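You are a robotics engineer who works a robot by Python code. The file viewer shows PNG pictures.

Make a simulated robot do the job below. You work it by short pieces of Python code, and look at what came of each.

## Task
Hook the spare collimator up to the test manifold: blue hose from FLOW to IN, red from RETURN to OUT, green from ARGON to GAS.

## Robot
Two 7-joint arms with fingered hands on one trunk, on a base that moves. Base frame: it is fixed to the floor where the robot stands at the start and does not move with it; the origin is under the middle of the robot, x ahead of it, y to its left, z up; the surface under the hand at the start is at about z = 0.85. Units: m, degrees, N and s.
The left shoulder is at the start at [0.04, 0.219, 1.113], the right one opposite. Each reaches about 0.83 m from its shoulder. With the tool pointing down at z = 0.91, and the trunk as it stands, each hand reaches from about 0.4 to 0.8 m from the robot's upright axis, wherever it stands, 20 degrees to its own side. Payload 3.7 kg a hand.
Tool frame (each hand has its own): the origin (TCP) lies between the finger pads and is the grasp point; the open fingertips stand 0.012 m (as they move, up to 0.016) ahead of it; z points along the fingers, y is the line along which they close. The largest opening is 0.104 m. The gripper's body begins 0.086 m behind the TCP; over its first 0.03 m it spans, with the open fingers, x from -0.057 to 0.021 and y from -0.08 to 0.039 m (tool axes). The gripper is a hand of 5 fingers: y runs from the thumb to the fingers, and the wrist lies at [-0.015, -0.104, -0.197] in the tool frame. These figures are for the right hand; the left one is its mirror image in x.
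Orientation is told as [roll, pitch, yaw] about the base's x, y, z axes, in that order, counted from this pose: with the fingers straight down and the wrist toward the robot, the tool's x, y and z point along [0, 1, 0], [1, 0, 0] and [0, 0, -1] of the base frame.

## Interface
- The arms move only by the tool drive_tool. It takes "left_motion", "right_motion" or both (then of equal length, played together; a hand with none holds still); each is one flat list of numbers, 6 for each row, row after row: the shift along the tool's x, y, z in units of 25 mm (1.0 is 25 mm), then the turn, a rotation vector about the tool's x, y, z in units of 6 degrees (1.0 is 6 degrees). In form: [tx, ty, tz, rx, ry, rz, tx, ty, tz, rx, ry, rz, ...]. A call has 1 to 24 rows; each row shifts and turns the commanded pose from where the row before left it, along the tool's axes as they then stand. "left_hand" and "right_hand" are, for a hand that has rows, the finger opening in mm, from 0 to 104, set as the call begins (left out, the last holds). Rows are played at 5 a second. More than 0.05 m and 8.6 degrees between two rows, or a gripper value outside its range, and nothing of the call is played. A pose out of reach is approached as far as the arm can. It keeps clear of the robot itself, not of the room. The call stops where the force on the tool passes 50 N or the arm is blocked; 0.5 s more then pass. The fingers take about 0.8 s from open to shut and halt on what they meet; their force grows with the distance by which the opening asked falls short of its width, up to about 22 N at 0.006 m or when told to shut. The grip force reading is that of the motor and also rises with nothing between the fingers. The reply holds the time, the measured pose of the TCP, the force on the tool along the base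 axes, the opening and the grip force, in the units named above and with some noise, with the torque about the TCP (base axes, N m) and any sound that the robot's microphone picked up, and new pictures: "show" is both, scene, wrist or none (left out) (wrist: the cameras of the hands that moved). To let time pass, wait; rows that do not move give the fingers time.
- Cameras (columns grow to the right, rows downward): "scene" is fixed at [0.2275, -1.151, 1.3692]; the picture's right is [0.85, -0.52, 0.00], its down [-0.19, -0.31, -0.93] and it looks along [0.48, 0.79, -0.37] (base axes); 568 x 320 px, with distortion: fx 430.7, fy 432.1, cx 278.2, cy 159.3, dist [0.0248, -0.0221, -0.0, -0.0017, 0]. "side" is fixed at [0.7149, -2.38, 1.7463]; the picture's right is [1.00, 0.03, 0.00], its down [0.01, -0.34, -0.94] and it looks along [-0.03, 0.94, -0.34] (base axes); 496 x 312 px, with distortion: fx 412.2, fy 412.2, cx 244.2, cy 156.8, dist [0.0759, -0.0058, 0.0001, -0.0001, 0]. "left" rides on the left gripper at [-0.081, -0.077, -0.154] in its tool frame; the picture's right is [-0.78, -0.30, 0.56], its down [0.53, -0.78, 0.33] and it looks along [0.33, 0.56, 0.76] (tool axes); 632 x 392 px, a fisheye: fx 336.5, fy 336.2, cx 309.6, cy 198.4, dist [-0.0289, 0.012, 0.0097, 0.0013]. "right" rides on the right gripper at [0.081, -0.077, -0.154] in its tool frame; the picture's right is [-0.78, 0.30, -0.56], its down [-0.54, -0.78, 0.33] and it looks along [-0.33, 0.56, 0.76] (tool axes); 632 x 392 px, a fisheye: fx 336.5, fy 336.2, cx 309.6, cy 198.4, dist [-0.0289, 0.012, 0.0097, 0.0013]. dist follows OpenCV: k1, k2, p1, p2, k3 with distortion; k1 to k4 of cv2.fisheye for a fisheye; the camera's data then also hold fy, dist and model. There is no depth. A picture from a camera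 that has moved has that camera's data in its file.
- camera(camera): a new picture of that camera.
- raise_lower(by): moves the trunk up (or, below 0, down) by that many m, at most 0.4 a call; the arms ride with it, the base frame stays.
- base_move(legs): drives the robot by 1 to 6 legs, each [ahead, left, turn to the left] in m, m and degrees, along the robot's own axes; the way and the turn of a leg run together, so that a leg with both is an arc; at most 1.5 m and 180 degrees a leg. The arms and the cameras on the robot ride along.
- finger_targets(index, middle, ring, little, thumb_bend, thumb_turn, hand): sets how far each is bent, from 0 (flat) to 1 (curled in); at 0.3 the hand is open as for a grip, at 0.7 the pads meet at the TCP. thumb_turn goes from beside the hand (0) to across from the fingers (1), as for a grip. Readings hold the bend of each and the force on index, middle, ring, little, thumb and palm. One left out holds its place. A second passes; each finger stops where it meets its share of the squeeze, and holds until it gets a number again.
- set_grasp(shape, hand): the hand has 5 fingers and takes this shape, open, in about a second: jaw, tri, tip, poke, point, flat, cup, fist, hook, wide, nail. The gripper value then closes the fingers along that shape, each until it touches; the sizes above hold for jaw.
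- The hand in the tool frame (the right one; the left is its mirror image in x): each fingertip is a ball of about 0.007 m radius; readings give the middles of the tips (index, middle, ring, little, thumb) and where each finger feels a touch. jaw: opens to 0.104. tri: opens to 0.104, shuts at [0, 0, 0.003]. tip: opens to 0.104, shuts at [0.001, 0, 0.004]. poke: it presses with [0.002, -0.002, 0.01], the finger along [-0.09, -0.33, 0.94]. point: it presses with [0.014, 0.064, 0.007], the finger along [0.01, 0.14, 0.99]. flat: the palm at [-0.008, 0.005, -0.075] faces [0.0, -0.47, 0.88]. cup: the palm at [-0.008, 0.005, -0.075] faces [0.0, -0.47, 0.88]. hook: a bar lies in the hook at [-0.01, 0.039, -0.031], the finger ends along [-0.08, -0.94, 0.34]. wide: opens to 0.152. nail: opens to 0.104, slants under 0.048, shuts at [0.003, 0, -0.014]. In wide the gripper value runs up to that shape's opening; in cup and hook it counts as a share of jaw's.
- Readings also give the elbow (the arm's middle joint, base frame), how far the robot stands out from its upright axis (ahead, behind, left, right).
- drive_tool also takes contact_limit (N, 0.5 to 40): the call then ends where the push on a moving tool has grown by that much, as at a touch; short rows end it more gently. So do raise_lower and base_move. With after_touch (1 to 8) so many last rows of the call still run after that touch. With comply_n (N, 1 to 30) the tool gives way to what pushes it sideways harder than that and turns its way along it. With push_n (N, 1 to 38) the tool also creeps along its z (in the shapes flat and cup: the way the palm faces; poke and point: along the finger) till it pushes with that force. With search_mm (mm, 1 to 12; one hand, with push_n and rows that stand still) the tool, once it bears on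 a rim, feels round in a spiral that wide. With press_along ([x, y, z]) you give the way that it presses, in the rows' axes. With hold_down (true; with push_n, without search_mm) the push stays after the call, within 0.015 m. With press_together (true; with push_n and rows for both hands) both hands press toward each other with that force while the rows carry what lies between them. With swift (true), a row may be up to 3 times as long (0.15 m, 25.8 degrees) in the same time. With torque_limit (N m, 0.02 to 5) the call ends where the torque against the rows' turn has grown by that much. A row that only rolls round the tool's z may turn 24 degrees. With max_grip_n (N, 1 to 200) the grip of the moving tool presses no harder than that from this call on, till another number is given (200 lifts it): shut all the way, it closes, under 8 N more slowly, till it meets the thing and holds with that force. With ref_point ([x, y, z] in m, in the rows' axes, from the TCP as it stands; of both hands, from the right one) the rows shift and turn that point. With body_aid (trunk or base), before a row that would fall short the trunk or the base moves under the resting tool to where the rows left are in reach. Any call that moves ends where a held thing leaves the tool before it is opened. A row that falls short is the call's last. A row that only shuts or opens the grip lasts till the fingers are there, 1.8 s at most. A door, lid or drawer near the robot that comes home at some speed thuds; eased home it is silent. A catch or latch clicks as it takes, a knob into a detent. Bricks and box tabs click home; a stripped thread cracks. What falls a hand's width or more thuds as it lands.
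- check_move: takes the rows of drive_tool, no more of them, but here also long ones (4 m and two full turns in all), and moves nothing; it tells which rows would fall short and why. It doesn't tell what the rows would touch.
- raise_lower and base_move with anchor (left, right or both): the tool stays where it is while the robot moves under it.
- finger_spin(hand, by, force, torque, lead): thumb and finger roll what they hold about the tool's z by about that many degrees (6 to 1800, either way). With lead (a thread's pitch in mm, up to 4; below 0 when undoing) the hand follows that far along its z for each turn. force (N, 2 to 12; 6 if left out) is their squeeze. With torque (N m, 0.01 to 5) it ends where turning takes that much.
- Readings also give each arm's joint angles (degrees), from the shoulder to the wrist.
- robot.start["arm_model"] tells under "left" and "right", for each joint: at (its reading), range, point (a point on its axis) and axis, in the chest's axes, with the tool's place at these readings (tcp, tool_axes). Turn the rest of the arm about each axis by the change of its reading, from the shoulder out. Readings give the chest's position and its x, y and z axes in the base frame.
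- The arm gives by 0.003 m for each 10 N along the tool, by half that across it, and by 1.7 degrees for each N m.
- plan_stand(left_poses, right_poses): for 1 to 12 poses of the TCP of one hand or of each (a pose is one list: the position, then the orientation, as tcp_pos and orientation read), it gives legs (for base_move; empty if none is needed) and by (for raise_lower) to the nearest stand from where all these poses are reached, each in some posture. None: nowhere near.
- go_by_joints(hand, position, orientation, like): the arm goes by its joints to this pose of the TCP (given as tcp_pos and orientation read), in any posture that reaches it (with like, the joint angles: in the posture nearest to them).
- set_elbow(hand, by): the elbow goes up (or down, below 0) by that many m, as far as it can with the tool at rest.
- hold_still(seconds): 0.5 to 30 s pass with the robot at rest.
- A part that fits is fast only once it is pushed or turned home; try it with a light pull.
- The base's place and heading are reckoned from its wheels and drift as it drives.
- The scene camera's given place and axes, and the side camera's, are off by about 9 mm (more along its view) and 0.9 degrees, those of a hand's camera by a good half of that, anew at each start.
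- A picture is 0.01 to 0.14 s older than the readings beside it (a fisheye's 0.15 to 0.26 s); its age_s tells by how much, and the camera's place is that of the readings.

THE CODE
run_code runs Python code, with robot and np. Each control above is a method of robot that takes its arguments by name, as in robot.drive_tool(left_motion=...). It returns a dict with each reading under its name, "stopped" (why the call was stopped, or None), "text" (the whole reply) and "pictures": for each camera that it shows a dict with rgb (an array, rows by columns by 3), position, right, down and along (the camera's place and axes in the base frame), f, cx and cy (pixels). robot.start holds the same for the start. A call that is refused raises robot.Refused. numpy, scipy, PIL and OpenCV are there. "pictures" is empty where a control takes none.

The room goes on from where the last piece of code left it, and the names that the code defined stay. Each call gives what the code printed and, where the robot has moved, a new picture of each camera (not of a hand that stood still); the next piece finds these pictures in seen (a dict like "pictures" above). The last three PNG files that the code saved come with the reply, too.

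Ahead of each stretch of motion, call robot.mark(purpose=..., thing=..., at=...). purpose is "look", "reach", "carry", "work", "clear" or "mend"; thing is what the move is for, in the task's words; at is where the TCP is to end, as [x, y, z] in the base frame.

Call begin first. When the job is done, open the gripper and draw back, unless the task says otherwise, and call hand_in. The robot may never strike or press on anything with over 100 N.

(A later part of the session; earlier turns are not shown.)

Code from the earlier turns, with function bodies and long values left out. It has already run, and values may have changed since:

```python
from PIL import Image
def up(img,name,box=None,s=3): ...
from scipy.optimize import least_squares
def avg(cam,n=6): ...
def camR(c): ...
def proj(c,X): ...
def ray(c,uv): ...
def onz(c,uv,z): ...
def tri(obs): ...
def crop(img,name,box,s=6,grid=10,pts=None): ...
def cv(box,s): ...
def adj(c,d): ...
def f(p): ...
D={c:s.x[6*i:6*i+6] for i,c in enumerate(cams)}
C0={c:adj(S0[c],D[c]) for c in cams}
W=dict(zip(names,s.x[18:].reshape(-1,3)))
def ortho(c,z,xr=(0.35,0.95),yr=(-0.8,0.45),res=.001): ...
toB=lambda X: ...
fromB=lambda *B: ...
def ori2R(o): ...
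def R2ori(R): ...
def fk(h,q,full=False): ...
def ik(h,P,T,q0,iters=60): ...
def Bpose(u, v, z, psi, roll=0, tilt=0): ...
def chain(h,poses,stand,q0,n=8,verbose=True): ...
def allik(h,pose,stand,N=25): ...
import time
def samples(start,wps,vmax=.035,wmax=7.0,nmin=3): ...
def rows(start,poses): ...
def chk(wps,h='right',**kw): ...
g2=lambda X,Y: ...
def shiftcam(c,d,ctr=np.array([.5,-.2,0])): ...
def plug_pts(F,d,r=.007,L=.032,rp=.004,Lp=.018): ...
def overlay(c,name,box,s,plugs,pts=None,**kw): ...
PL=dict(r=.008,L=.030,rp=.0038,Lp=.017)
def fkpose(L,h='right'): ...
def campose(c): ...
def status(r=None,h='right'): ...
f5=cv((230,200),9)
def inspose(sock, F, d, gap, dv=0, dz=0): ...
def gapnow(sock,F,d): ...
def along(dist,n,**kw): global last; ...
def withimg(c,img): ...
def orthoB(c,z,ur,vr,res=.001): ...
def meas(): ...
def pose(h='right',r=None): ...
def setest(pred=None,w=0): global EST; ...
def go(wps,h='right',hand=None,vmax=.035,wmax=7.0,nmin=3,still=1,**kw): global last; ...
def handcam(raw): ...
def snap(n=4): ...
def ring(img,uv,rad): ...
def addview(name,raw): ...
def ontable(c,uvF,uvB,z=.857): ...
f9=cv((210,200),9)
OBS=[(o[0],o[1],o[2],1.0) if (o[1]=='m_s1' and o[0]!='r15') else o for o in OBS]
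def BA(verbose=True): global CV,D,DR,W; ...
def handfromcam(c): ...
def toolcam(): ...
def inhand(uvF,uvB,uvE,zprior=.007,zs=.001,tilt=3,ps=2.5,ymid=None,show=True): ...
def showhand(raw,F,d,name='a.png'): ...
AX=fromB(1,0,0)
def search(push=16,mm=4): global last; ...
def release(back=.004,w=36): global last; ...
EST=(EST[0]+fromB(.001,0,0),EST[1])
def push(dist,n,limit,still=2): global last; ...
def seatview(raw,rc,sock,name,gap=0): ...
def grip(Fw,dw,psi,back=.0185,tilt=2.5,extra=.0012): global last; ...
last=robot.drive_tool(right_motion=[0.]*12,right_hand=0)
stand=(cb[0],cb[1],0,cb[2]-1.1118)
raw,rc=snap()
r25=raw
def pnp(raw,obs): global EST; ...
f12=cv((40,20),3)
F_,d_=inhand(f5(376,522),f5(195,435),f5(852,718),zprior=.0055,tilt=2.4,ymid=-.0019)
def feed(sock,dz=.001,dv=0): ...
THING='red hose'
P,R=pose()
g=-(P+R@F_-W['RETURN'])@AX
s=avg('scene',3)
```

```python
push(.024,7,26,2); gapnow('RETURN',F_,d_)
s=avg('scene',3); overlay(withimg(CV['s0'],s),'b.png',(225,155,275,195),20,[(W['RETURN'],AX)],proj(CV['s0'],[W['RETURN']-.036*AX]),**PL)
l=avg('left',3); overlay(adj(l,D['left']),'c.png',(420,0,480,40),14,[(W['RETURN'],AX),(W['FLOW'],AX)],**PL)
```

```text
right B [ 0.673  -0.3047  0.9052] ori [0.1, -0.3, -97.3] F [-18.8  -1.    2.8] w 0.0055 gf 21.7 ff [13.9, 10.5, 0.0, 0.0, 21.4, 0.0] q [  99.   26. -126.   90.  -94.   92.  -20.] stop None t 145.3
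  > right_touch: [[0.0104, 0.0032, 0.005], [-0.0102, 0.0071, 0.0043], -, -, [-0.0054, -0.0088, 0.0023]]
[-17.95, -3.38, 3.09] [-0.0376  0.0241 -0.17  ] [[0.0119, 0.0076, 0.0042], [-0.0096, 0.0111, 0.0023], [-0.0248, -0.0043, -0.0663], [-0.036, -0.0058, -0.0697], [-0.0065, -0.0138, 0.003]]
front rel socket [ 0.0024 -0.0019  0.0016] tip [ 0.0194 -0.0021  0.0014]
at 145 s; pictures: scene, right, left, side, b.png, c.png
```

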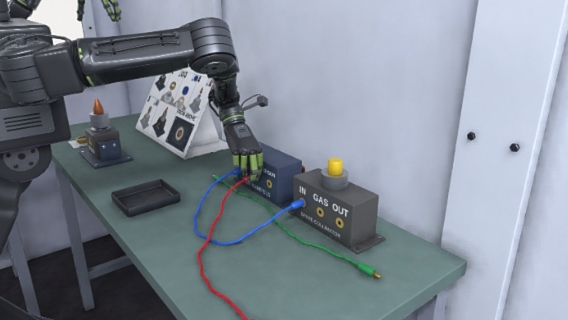

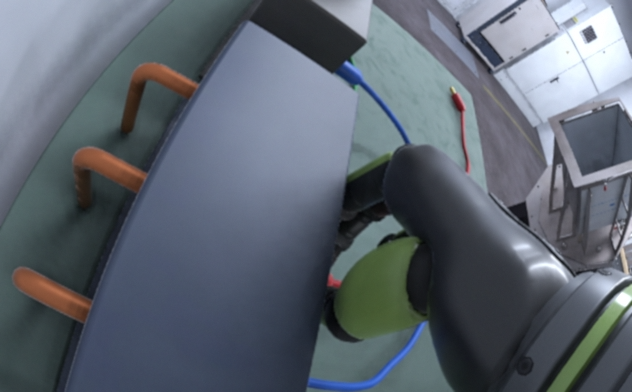

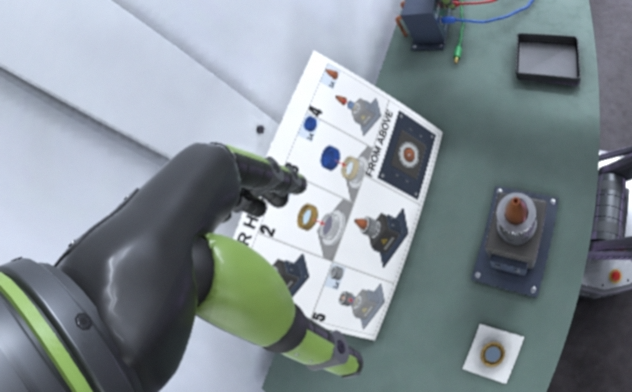

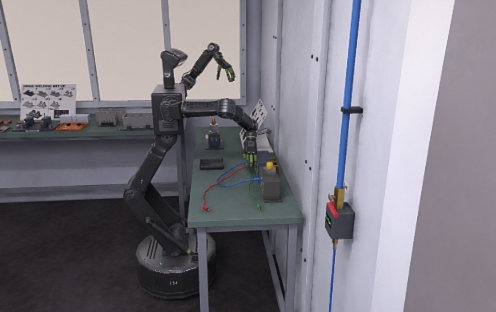

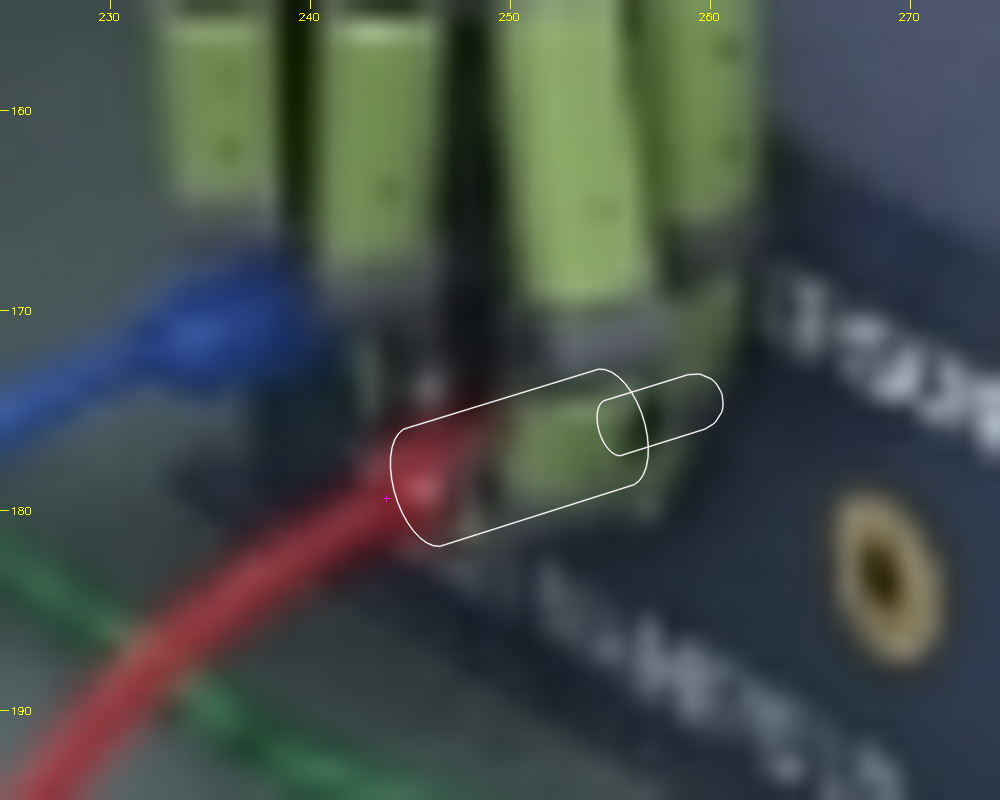

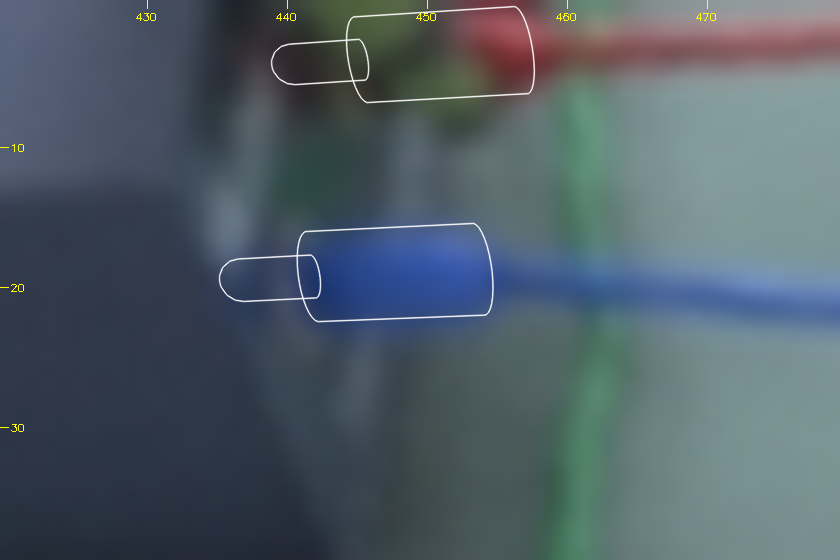

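```python
robot.mark(purpose='clear',thing='red hose',at=[float(x) for x in fromB(.607,-.345,.975)])
release(.012,32); b=toB(pose()[0])
go([Bpose(b[0]-.015,b[1],b[2]+.03,-97,tilt=2),Bpose(.603,-.345,.975,-96,tilt=3)],vmax=.02,still=2)
time.sleep(.5)
raw,rc=snap(); r26=raw; seatview(raw,rc,'RETURN','a.png')
Image.fromarray(orthoB(rc,.857,(.3,.5),(-.84,-.6),.0003)).save('c.png')
sd_=avg('side',3)
Image.fromarray(orthoB(withimg(shiftcam(C0['side'],DR),sd_),.857,(.3,.5),(-.84,-.6),.0003)).save('b.png')
```

```text
right B [ 0.6699 -0.3048  0.9039] ori [0.8, 0.0, -96.9] F [ 0.1 -0.4  0.4] w 0.0336 gf 0.2 ff [0.0, 0.0, 0.0, 0.1, 0.1, 0.0] q [ 100.   27. -127.   92.  -96.   92.  -18.] stop None t 146.9
right B [ 0.6025 -0.3454  0.9746] ori [2.9, -0.2, -96.0] F [-0.2  0.3  0.1] w 0.0336 gf 0.0 ff [0.0, 0.0, 0.0, 0.0, 0.0, 0.0] q [ 112.   41. -127.  116.  -96.   98.  -13.] stop None t 149.1
at 149 s; pictures: scene, right, left, side, a.png, c.png, b.png
```

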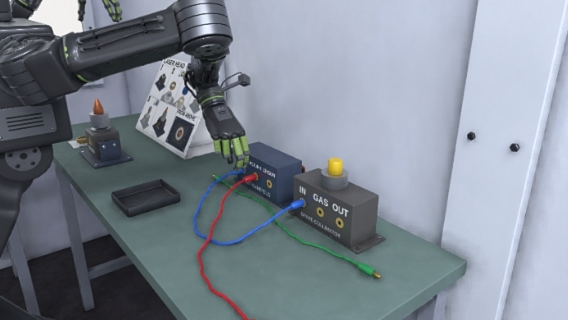

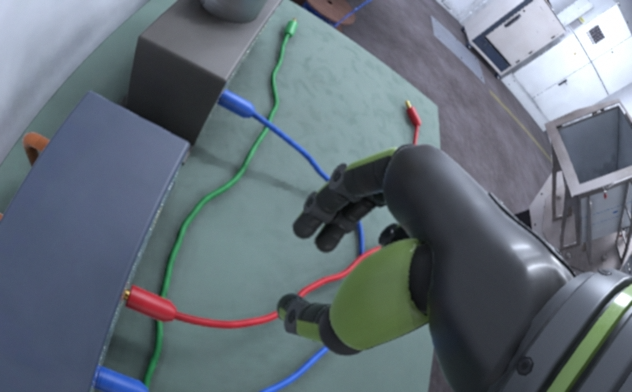

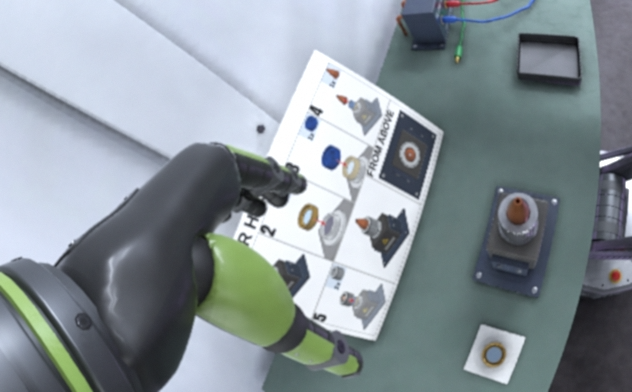

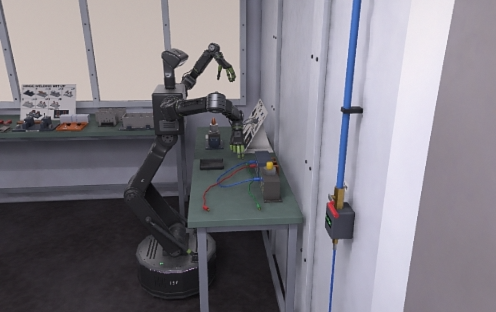

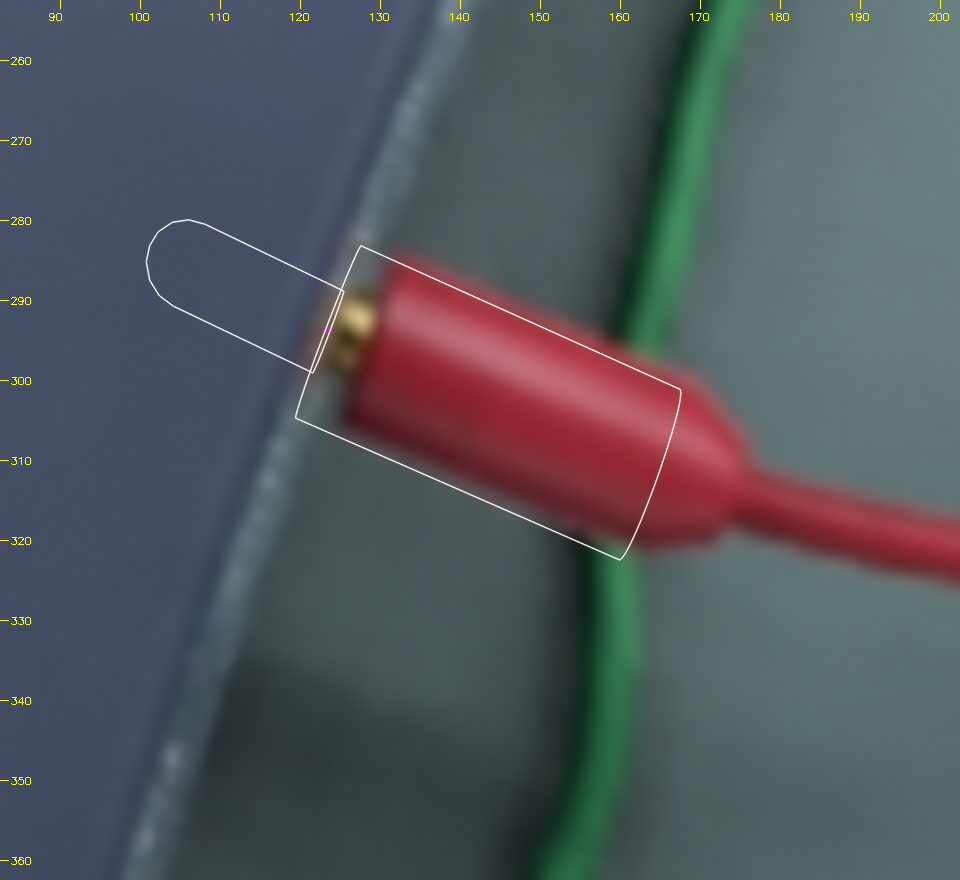

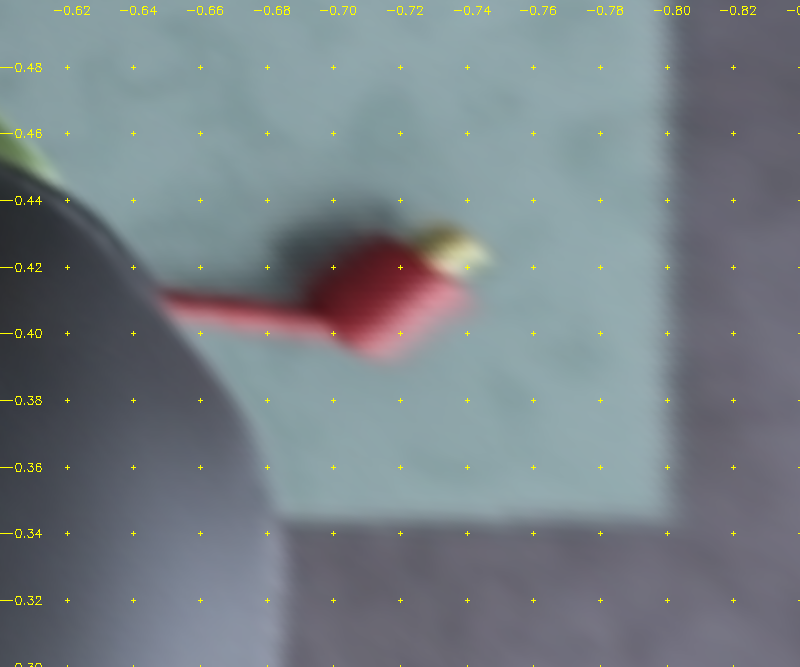

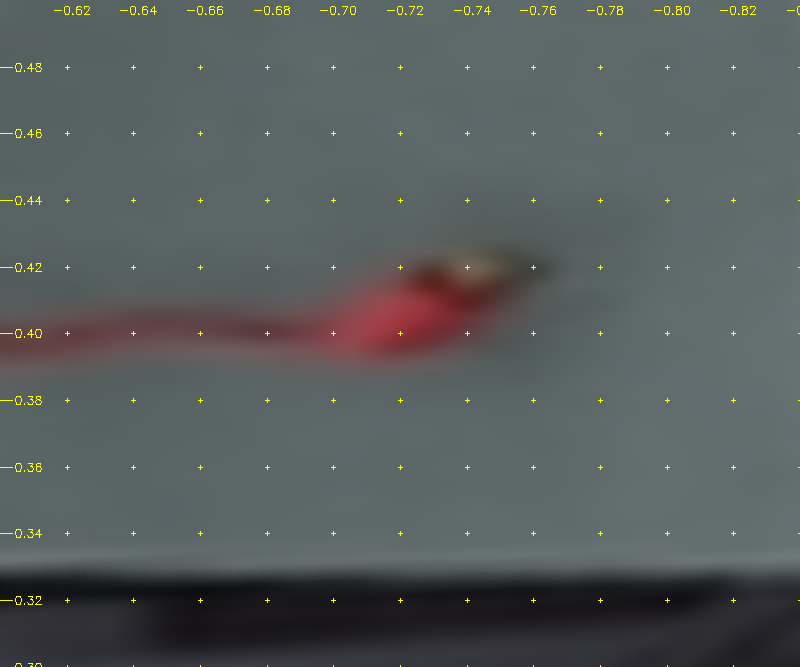

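```python
def presshome(sock,gap,via=True,dist=None):
    global last
    v0=toB(W[sock])[1]+.0012; u0=.6912-gap-.0205
    wp=[Bpose(u0-.006,v0,.928,-90,tilt=5),Bpose(u0,v0,.9,-90,tilt=5)]
    go(wp,vmax=.022,still=0)
    last=robot.drive_tool(right_motion=[0.]*12,right_hand=0); setest(); status()
    push(dist or gap+.018,7,28,2)
robot.mark(purpose='mend',thing='red hose, press home in RETURN',at=[float(x) for x in fromB(.674,-.3017,.9)])
presshome('RETURN',.0035)
s=avg('scene',3); overlay(withimg(CV['s0'],s),'b.png',(225,155,275,195),20,[(W['RETURN'],AX)],proj(CV['s0'],[W['RETURN']-.036*AX]),**PL)
l=avg('left',3); overlay(adj(l,D['left']),'c.png',(420,0,480,40),14,[(W['RETURN'],AX),(W['FLOW'],AX)],**PL)
```

```text
right B [ 0.6684 -0.3001  0.8998] ori [5.3, -0.0, -90.1] F [-0.5  0.2 -0.7] w 0.0336 gf 0.0 ff [0.1, 0.0, 0.0, 0.0, 0.1, 0.0] q [ 100.   28. -128.   99. -103.   90.  -16.] stop None t 151.0
right B [ 0.6694 -0.3002  0.8998] ori [5.3, -0.0, -90.1] F [ 0.5 -1.5  0.4] w 0.011 gf 22.5 ff [9.8, 8.6, 0.0, 0.0, 18.0, 0.1] q [ 100.   28. -128.   99. -103.   90.  -16.] stop None t 152.9
  > right_touch: [[0.0084, 0.0086, 0.0029], [-0.0097, 0.0079, 0.0011], -, -, [-0.0005, -0.0071, 0.0005]]
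right B [ 0.6771 -0.3005  0.8998] ori [4.4, -0.2, -90.7] F [-24.1  -0.8   0.4] w 0.0107 gf 21.7 ff [16.8, 9.9, 0.0, 0.0, 18.2, 0.0] q [  99.   27. -127.   95. -102.   89.  -19.] stop None t 154.9
  > right_touch: [[0.0067, 0.0088, 0.0022], [-0.0103, 0.0084, 0.002], -, -, [-0.0052, -0.0061, 0.0007]]
[-24.31, -3.31, -0.78] [-0.0192 -0.179  -0.31  ] [[0.0066, 0.0126, 0.0045], [-0.0098, 0.0119, 0.0039], [-0.025, -0.0051, -0.0659], [-0.0366, -0.0052, -0.0705], [-0.0049, -0.0103, 0.0016]]
at 155 s; pictures: scene, right, left, side, b.png, c.png
```

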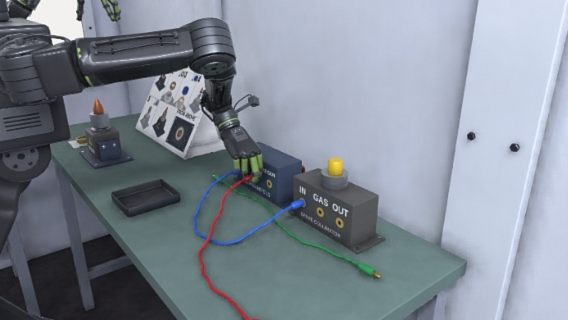

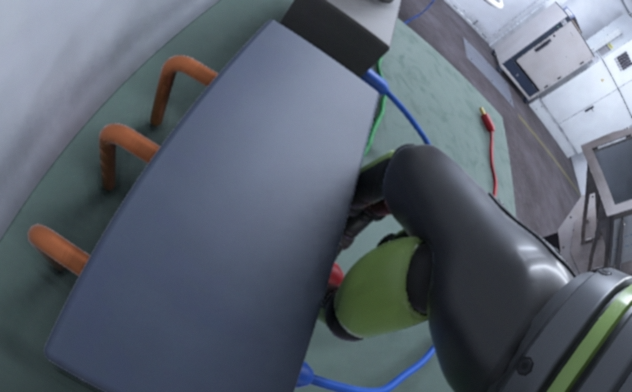

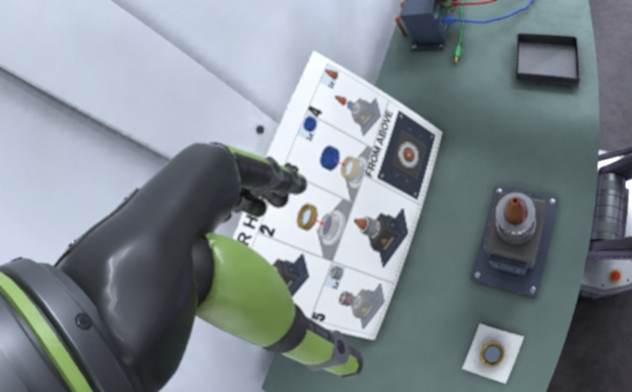

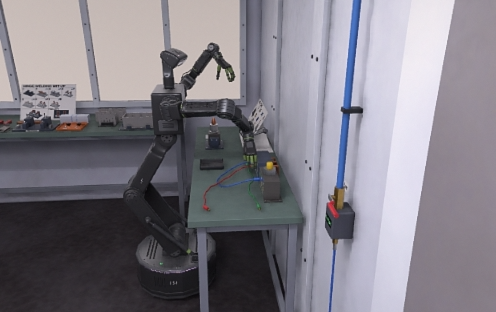

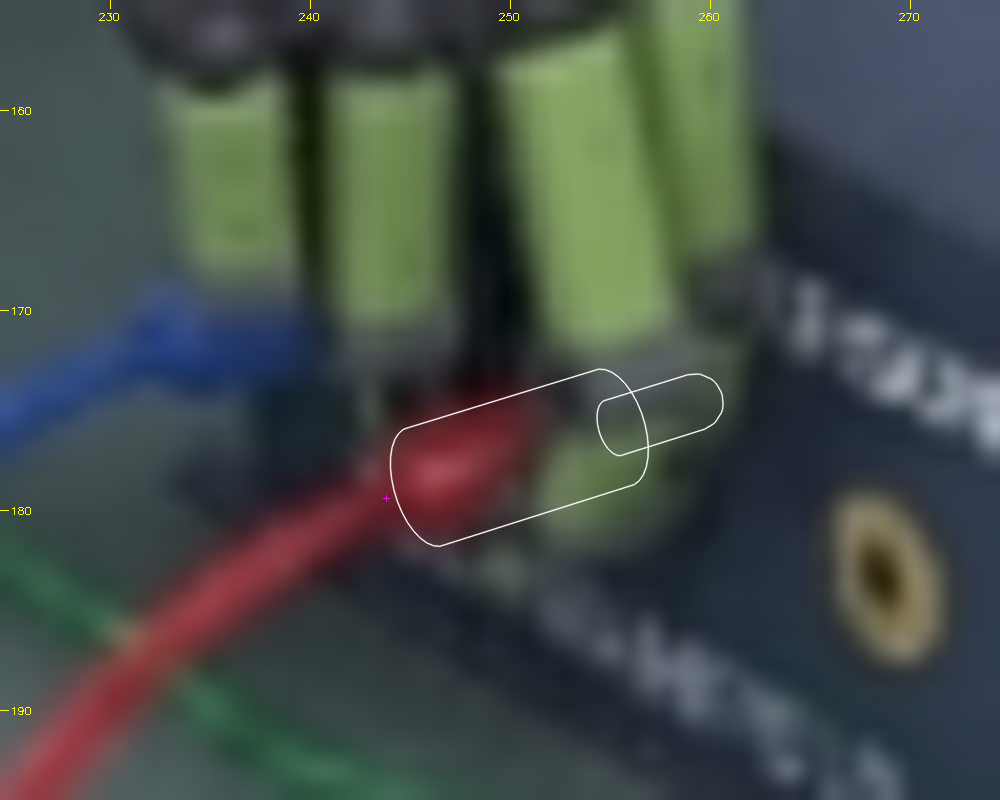

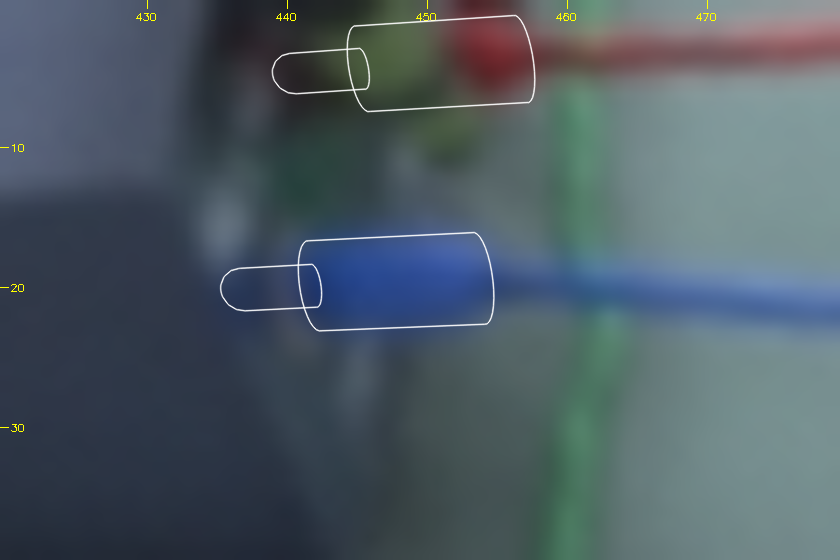

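```python
robot.mark(purpose='clear',thing='red hose',at=[float(x) for x in fromB(.6,-.345,.975)])
release(.015,34); b=toB(pose()[0])
go([Bpose(b[0]-.015,b[1],b[2]+.03,-91,tilt=4),Bpose(.598,-.345,.975,-96,tilt=3)],vmax=.02,still=2)
time.sleep(.5)
raw,rc=snap(); r27=raw; seatview(raw,rc,'RETURN','a.png')
Image.fromarray(orthoB(rc,.857,(.3,.5),(-.84,-.6),.0003)).save('c.png')
crop(raw['rgb'],'b.png',(385,85,445,150),14)
```

```text
right B [ 0.6755 -0.2972  0.9005] ori [5.3, -0.1, -90.3] F [-1.6 -0.  -0.6] w 0.035 gf 0.1 ff [1.8, 0.0, 0.0, 0.1, 0.0, 0.0] q [ 100.   27. -127.   98. -103.   90.  -17.] stop None t 155.9
  > right_touch: [[0.0161, 0.0379, -0.0098], -, -, -, -]
right B [ 0.5986 -0.3461  0.9745] ori [2.8, 0.3, -95.6] F [-0.5  0.8 -0.2] w 0.0365 gf 0.1 ff [0.0, 0.0, 0.1, 0.1, 0.0, 0.1] q [ 113.   42. -128.  117.  -96.   98.  -13.] stop None t 158.1
at 158 s; pictures: scene, right, left, side, a.png, c.png, b.png
```

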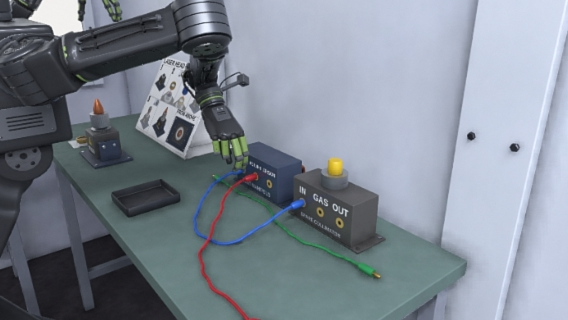

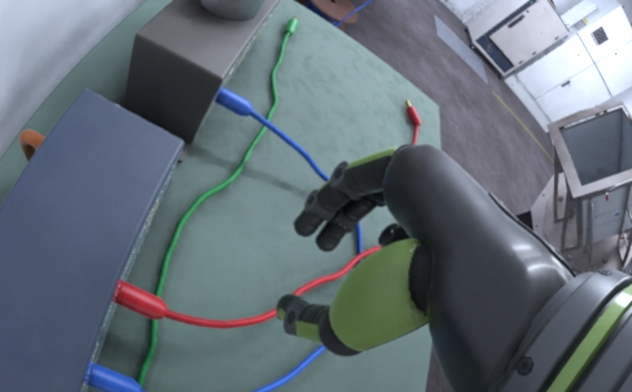

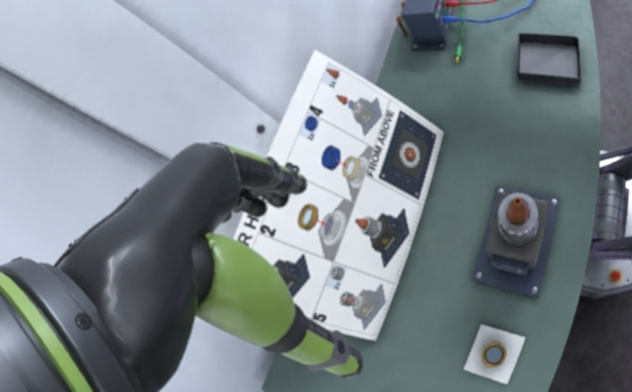

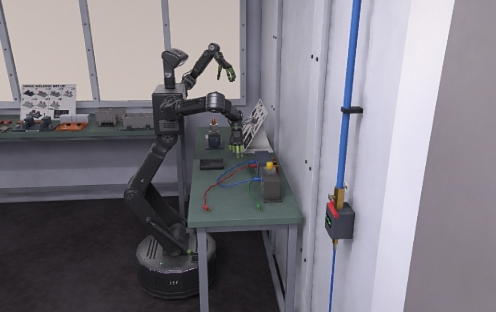

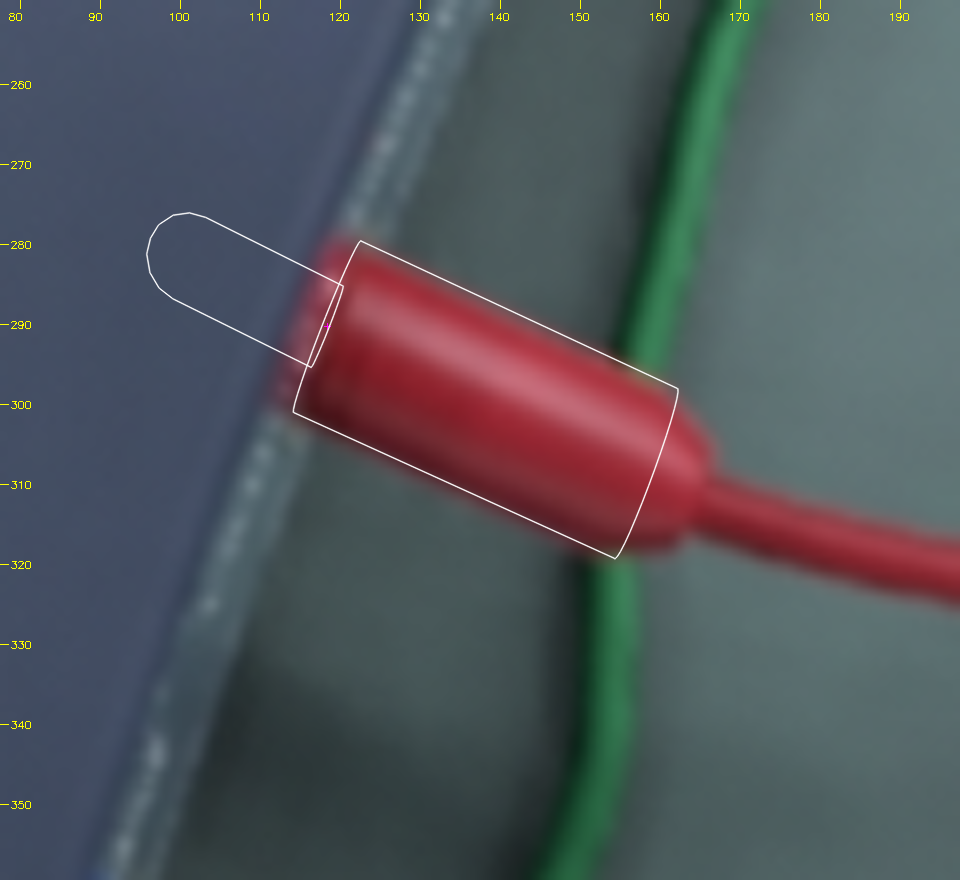

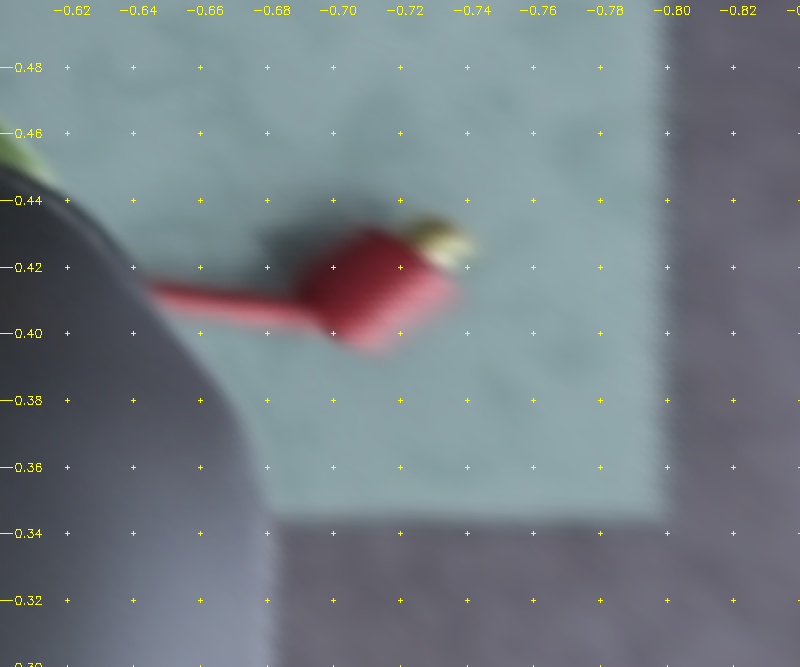

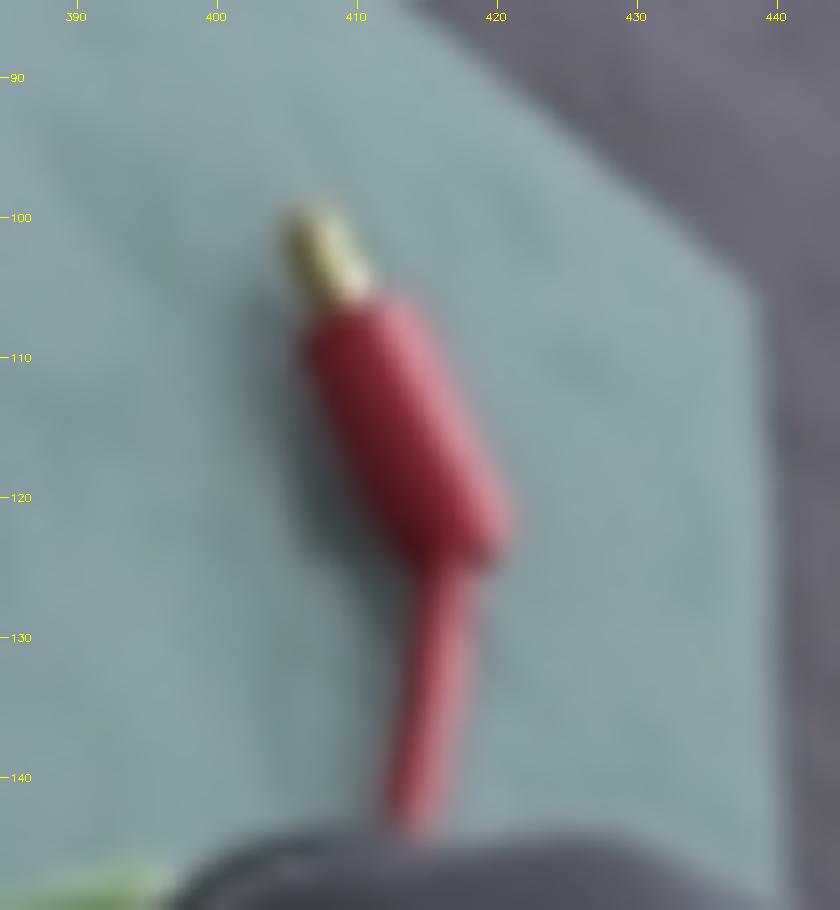

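```python
f13=cv((385,85),14)
Fw,dw,psi=ontable(rc,f13(352,320),f13(452,560))
g=toB(Fw-.0185*dw)
robot.mark(purpose='reach',thing='red hose, free plug',at=[float(g[0]),float(g[1]),.863] and [float(x) for x in fromB(g[0],g[1],.863)])
wp=[Bpose(.51,-.56,.975,-122,tilt=3),Bpose(g[0]+.004,g[1]+.008,.925,psi,tilt=2.5),Bpose(g[0],g[1],.892,psi,tilt=2.5)]
chain('right',[(str(i),p) for i,p in enumerate(wp+[Bpose(g[0],g[1],.862,psi,tilt=2.5)])],stand,last['right_joint angles'])
chk(wp)
```

```text
front [ 0.423  -0.7241  0.857 ] psi -148.3 len 0.0338
right 0 [ 127.   81. -141.  115. -110.  107.  -27.] err 0.000 worst 0.000 elbow [ 0.29 -0.59  1.25] wrist [ 0.54 -0.46  1.17]
right 1 [ 129.  100. -140.   93. -120.  107.  -36.] err 0.000 worst 0.000 elbow [ 0.21 -0.59  1.18] wrist [ 0.49 -0.63  1.12]
right 2 [ 125.   97. -145.   90. -117.   99.  -33.] err 0.000 worst 0.000 elbow [ 0.22 -0.59  1.19] wrist [ 0.49 -0.63  1.09]
right 3 [ 114.   92. -145.   87. -112.   89.  -29.] err 0.000 worst 0.000 elbow [ 0.24 -0.59  1.21] wrist [ 0.49 -0.63  1.06]
15 rows
every row is in reach
right fingertips at the last pose, as now bent (base frame): [[0.471, -0.685, 0.89], [0.461, -0.67, 0.888], [0.474, -0.636, 0.947], [0.468, -0.627, 0.953], [0.505, -0.647, 0.89]]
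at 158 s; pictures: scene, side
```

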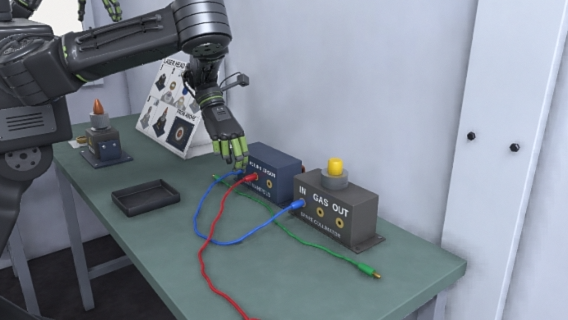

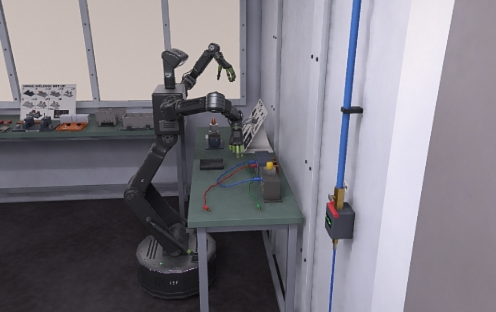

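```python
go(wp,vmax=.032,still=2)
raw,rc=snap(); r28=raw
overlay(rc,'a.png',(210,200,350,330),9,[(Fw,dw)],**PL)
```

```text
right B [ 0.4127 -0.7092  0.8933] ori [2.7, 0.0, -148.4] F [ 0.6 -0.2 -0.4] w 0.0365 gf 0.1 ff [0.0, 0.1, 0.1, 0.0, 0.1, 0.1] q [ 104.   96. -127.   91. -114.   96.  -31.] stop None t 162.4
at 162 s; pictures: scene, right, side, a.png
```

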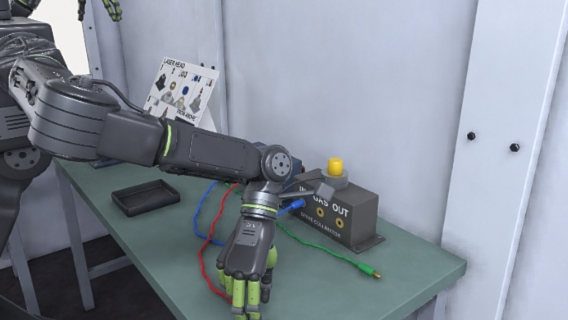

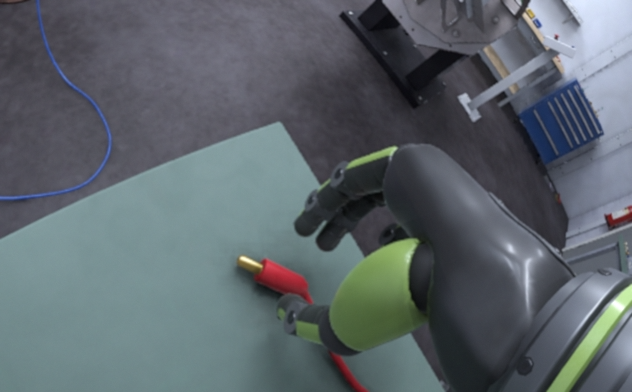

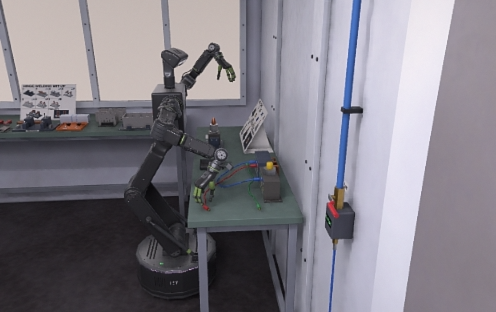

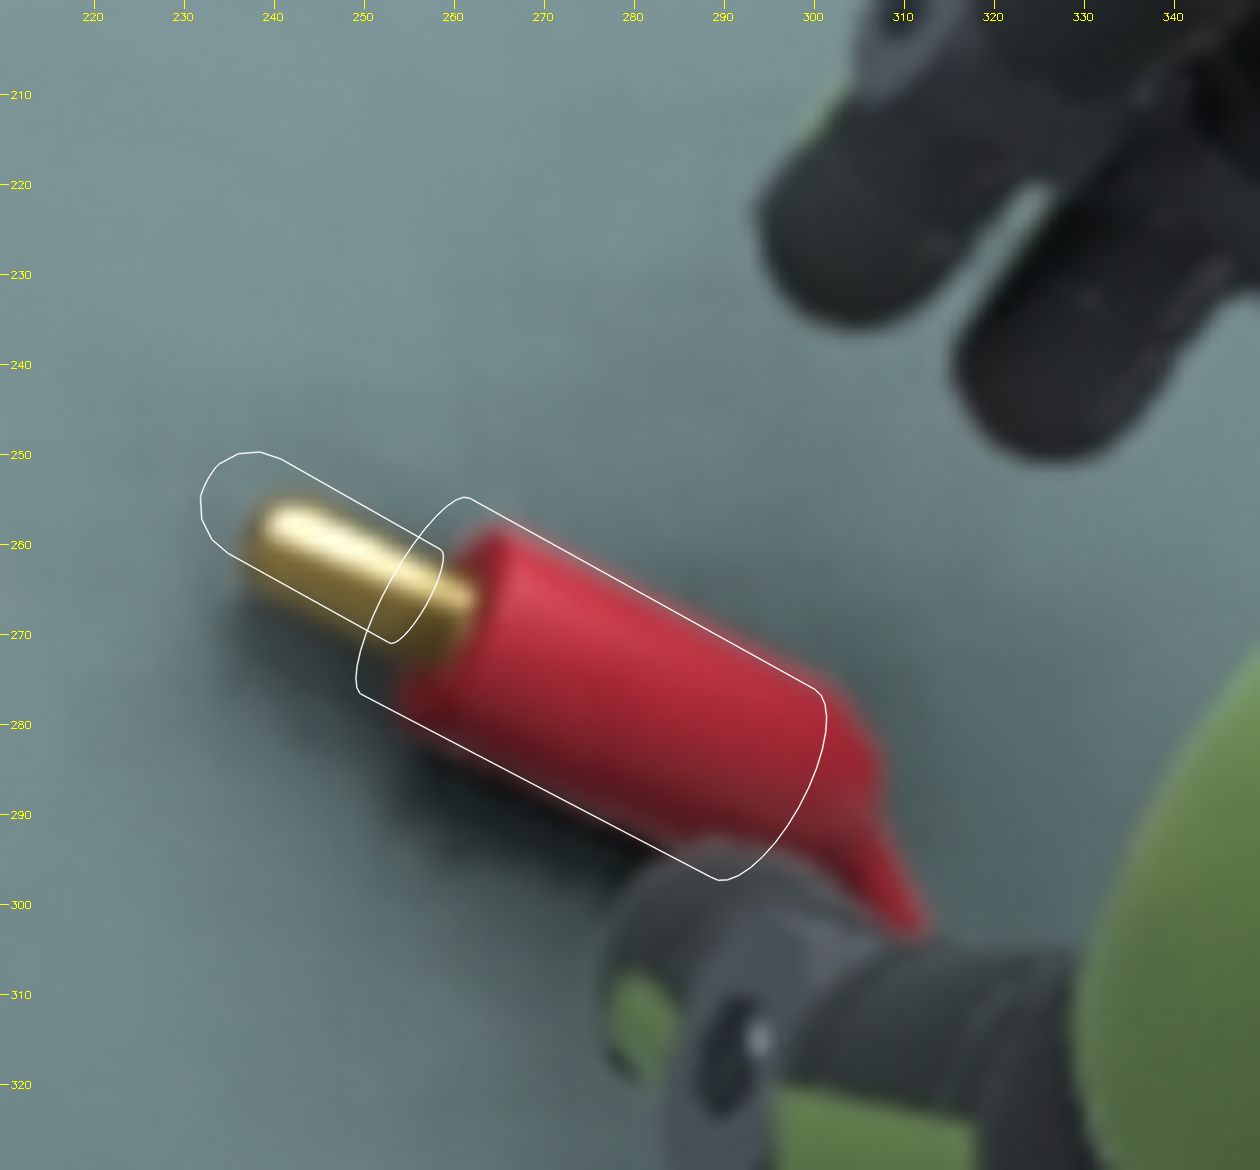

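```python
def grip(Fw,dw,psi,back=.0178,tilt=2.5,extra=.001):
    global last
    g=toB(Fw-back*dw)
    go([Bpose(g[0],g[1],.876,psi,tilt=tilt),Bpose(g[0],g[1],.858,psi,tilt=tilt)],vmax=.005,contact_limit=2.5,still=0)
    if not last['stopped']: print('no touch'); return
    if pose()[0][2]>.8665: print('early touch'); return
    last=robot.drive_tool(right_motion=[0,0,extra/.025,0,0,0]+[0.]*6*7,right_hand=0); setest(); status(); print(last['right_fingertips'])
Fw,dw,psi=ontable(rc,f9(446,627),f9(868,822))
grip(Fw,dw,psi)
raw,rc=snap(); r29=raw; L29=last
crop(raw['rgb'],'a.png',(230,200,370,330),9)
```

```text
front [ 0.4222 -0.7211  0.857 ] psi -145.1 len 0.0362
right B [ 0.4111 -0.7083  0.8621] ori [2.5, -0.0, -145.3] F [-1.3  0.1 -0.2] w 0.0311 gf 10.1 ff [0.1, 0.0, 0.1, 0.0, 0.0, 0.0] q [  99.   94. -130.   90. -114.   89.  -30.] stop stopped in row 9 (right hand): the force on the tool changed by as much as was asked; the commanded pose now lies on the row's line, as far along as the tool got t 164.7
right B [ 0.4114 -0.7073  0.8618] ori [2.6, -0.1, -145.4] F [-1.2  0.   2.3] w 0.006 gf 22.1 ff [14.2, 9.6, 0.1, 0.0, 21.6, 0.0] q [  99.   93. -130.   90. -114.   89.  -30.] stop None t 166.9
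  > right_touch: [[0.008, 0.0018, 0.0048], [-0.0104, 0.0007, 0.0036], -, -, [-0.0008, -0.0133, 0.0031]]
[[0.0093, 0.0049, 0.0038], [-0.0095, 0.0066, 0.0028], [-0.0256, -0.0071, -0.0601], [-0.0354, -0.0084, -0.0659], [-0.0013, -0.0191, 0.0033]]
at 167 s; pictures: scene, right, side, a.png
```

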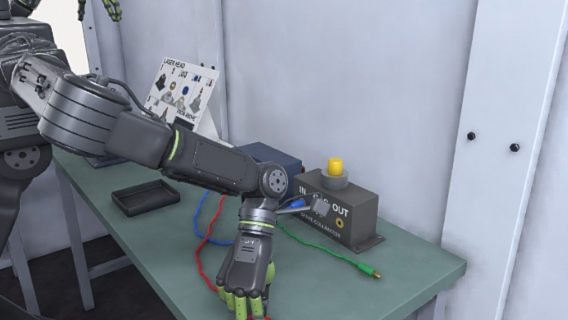

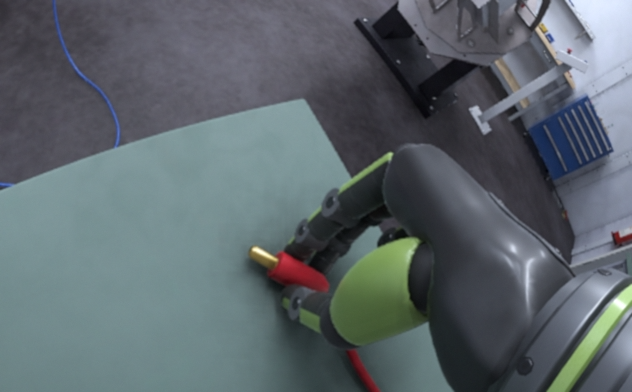

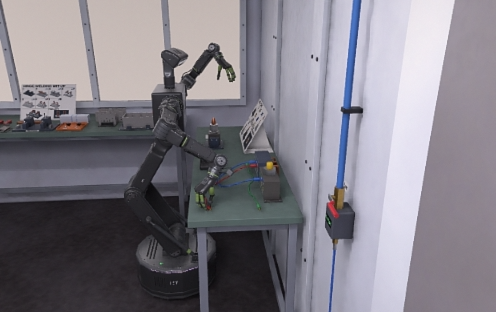

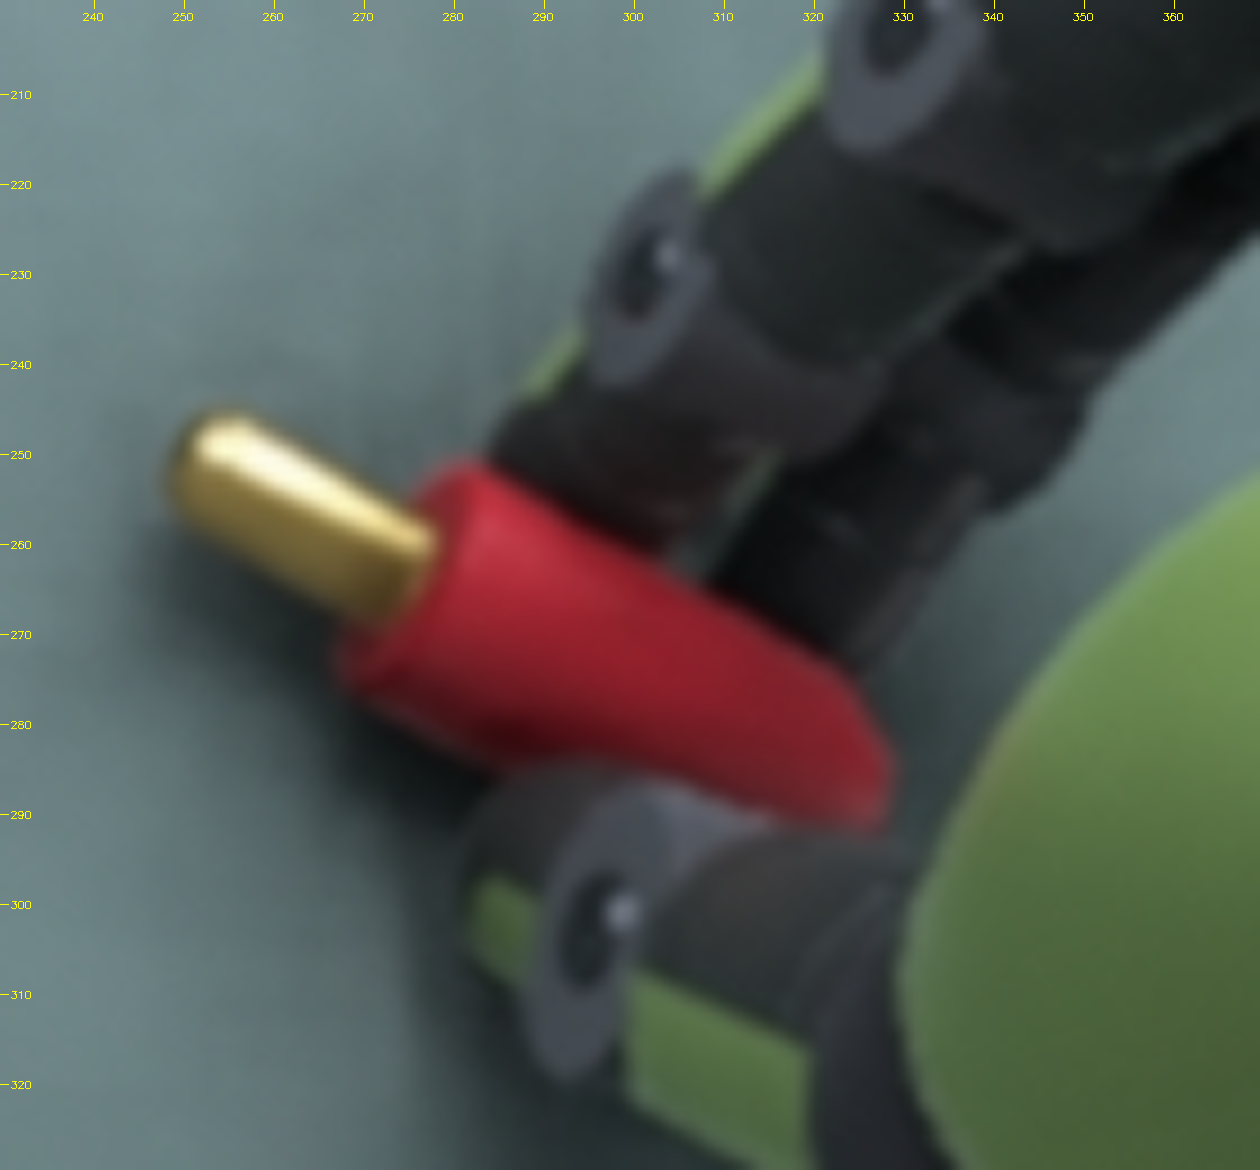

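```python
robot.mark(purpose='carry',thing='red hose to OUT',at=[float(x) for x in fromB(.67,-.6116,.904)])
wp=[Bpose(.42,-.703,.895,-140,tilt=2.5),Bpose(.51,-.655,.935,-110,tilt=3),Bpose(.592,-.617,.906,-89,tilt=3)]
go(wp,vmax=.025,still=2)
raw,rc=snap(); r30=raw; L30=last
crop(raw['rgb'],'a.png',(40,60,380,392),3,20,proj(rc,[W[k] for k in ['IN','GAS','OUT','c_s2']]))
crop(raw['rgb'],'b.png',(230,200,370,330),9); print(last['right_fingertips'])
```

```text
right B [ 0.5917 -0.6174  0.9052] ori [2.8, 0.2, -88.8] F [-1.2  0.3 -0.9] w 0.0055 gf 21.8 ff [11.2, 10.3, 0.0, 0.1, 21.5, 0.1] q [  94.   80. -118.  100. -130.   80.  -59.] stop None t 170.1
  > right_touch: [[0.0091, 0.0014, 0.0043], [-0.011, 0.0023, 0.0032], -, -, [-0.0008, -0.014, 0.0028]]
[[0.0093, 0.0049, 0.0038], [-0.0095, 0.0066, 0.0028], [-0.0259, -0.0042, -0.0661], [-0.0373, -0.007, -0.0711], [-0.0013, -0.0191, 0.0033]]
at 170 s; pictures: scene, right, side, a.png, b.png
```

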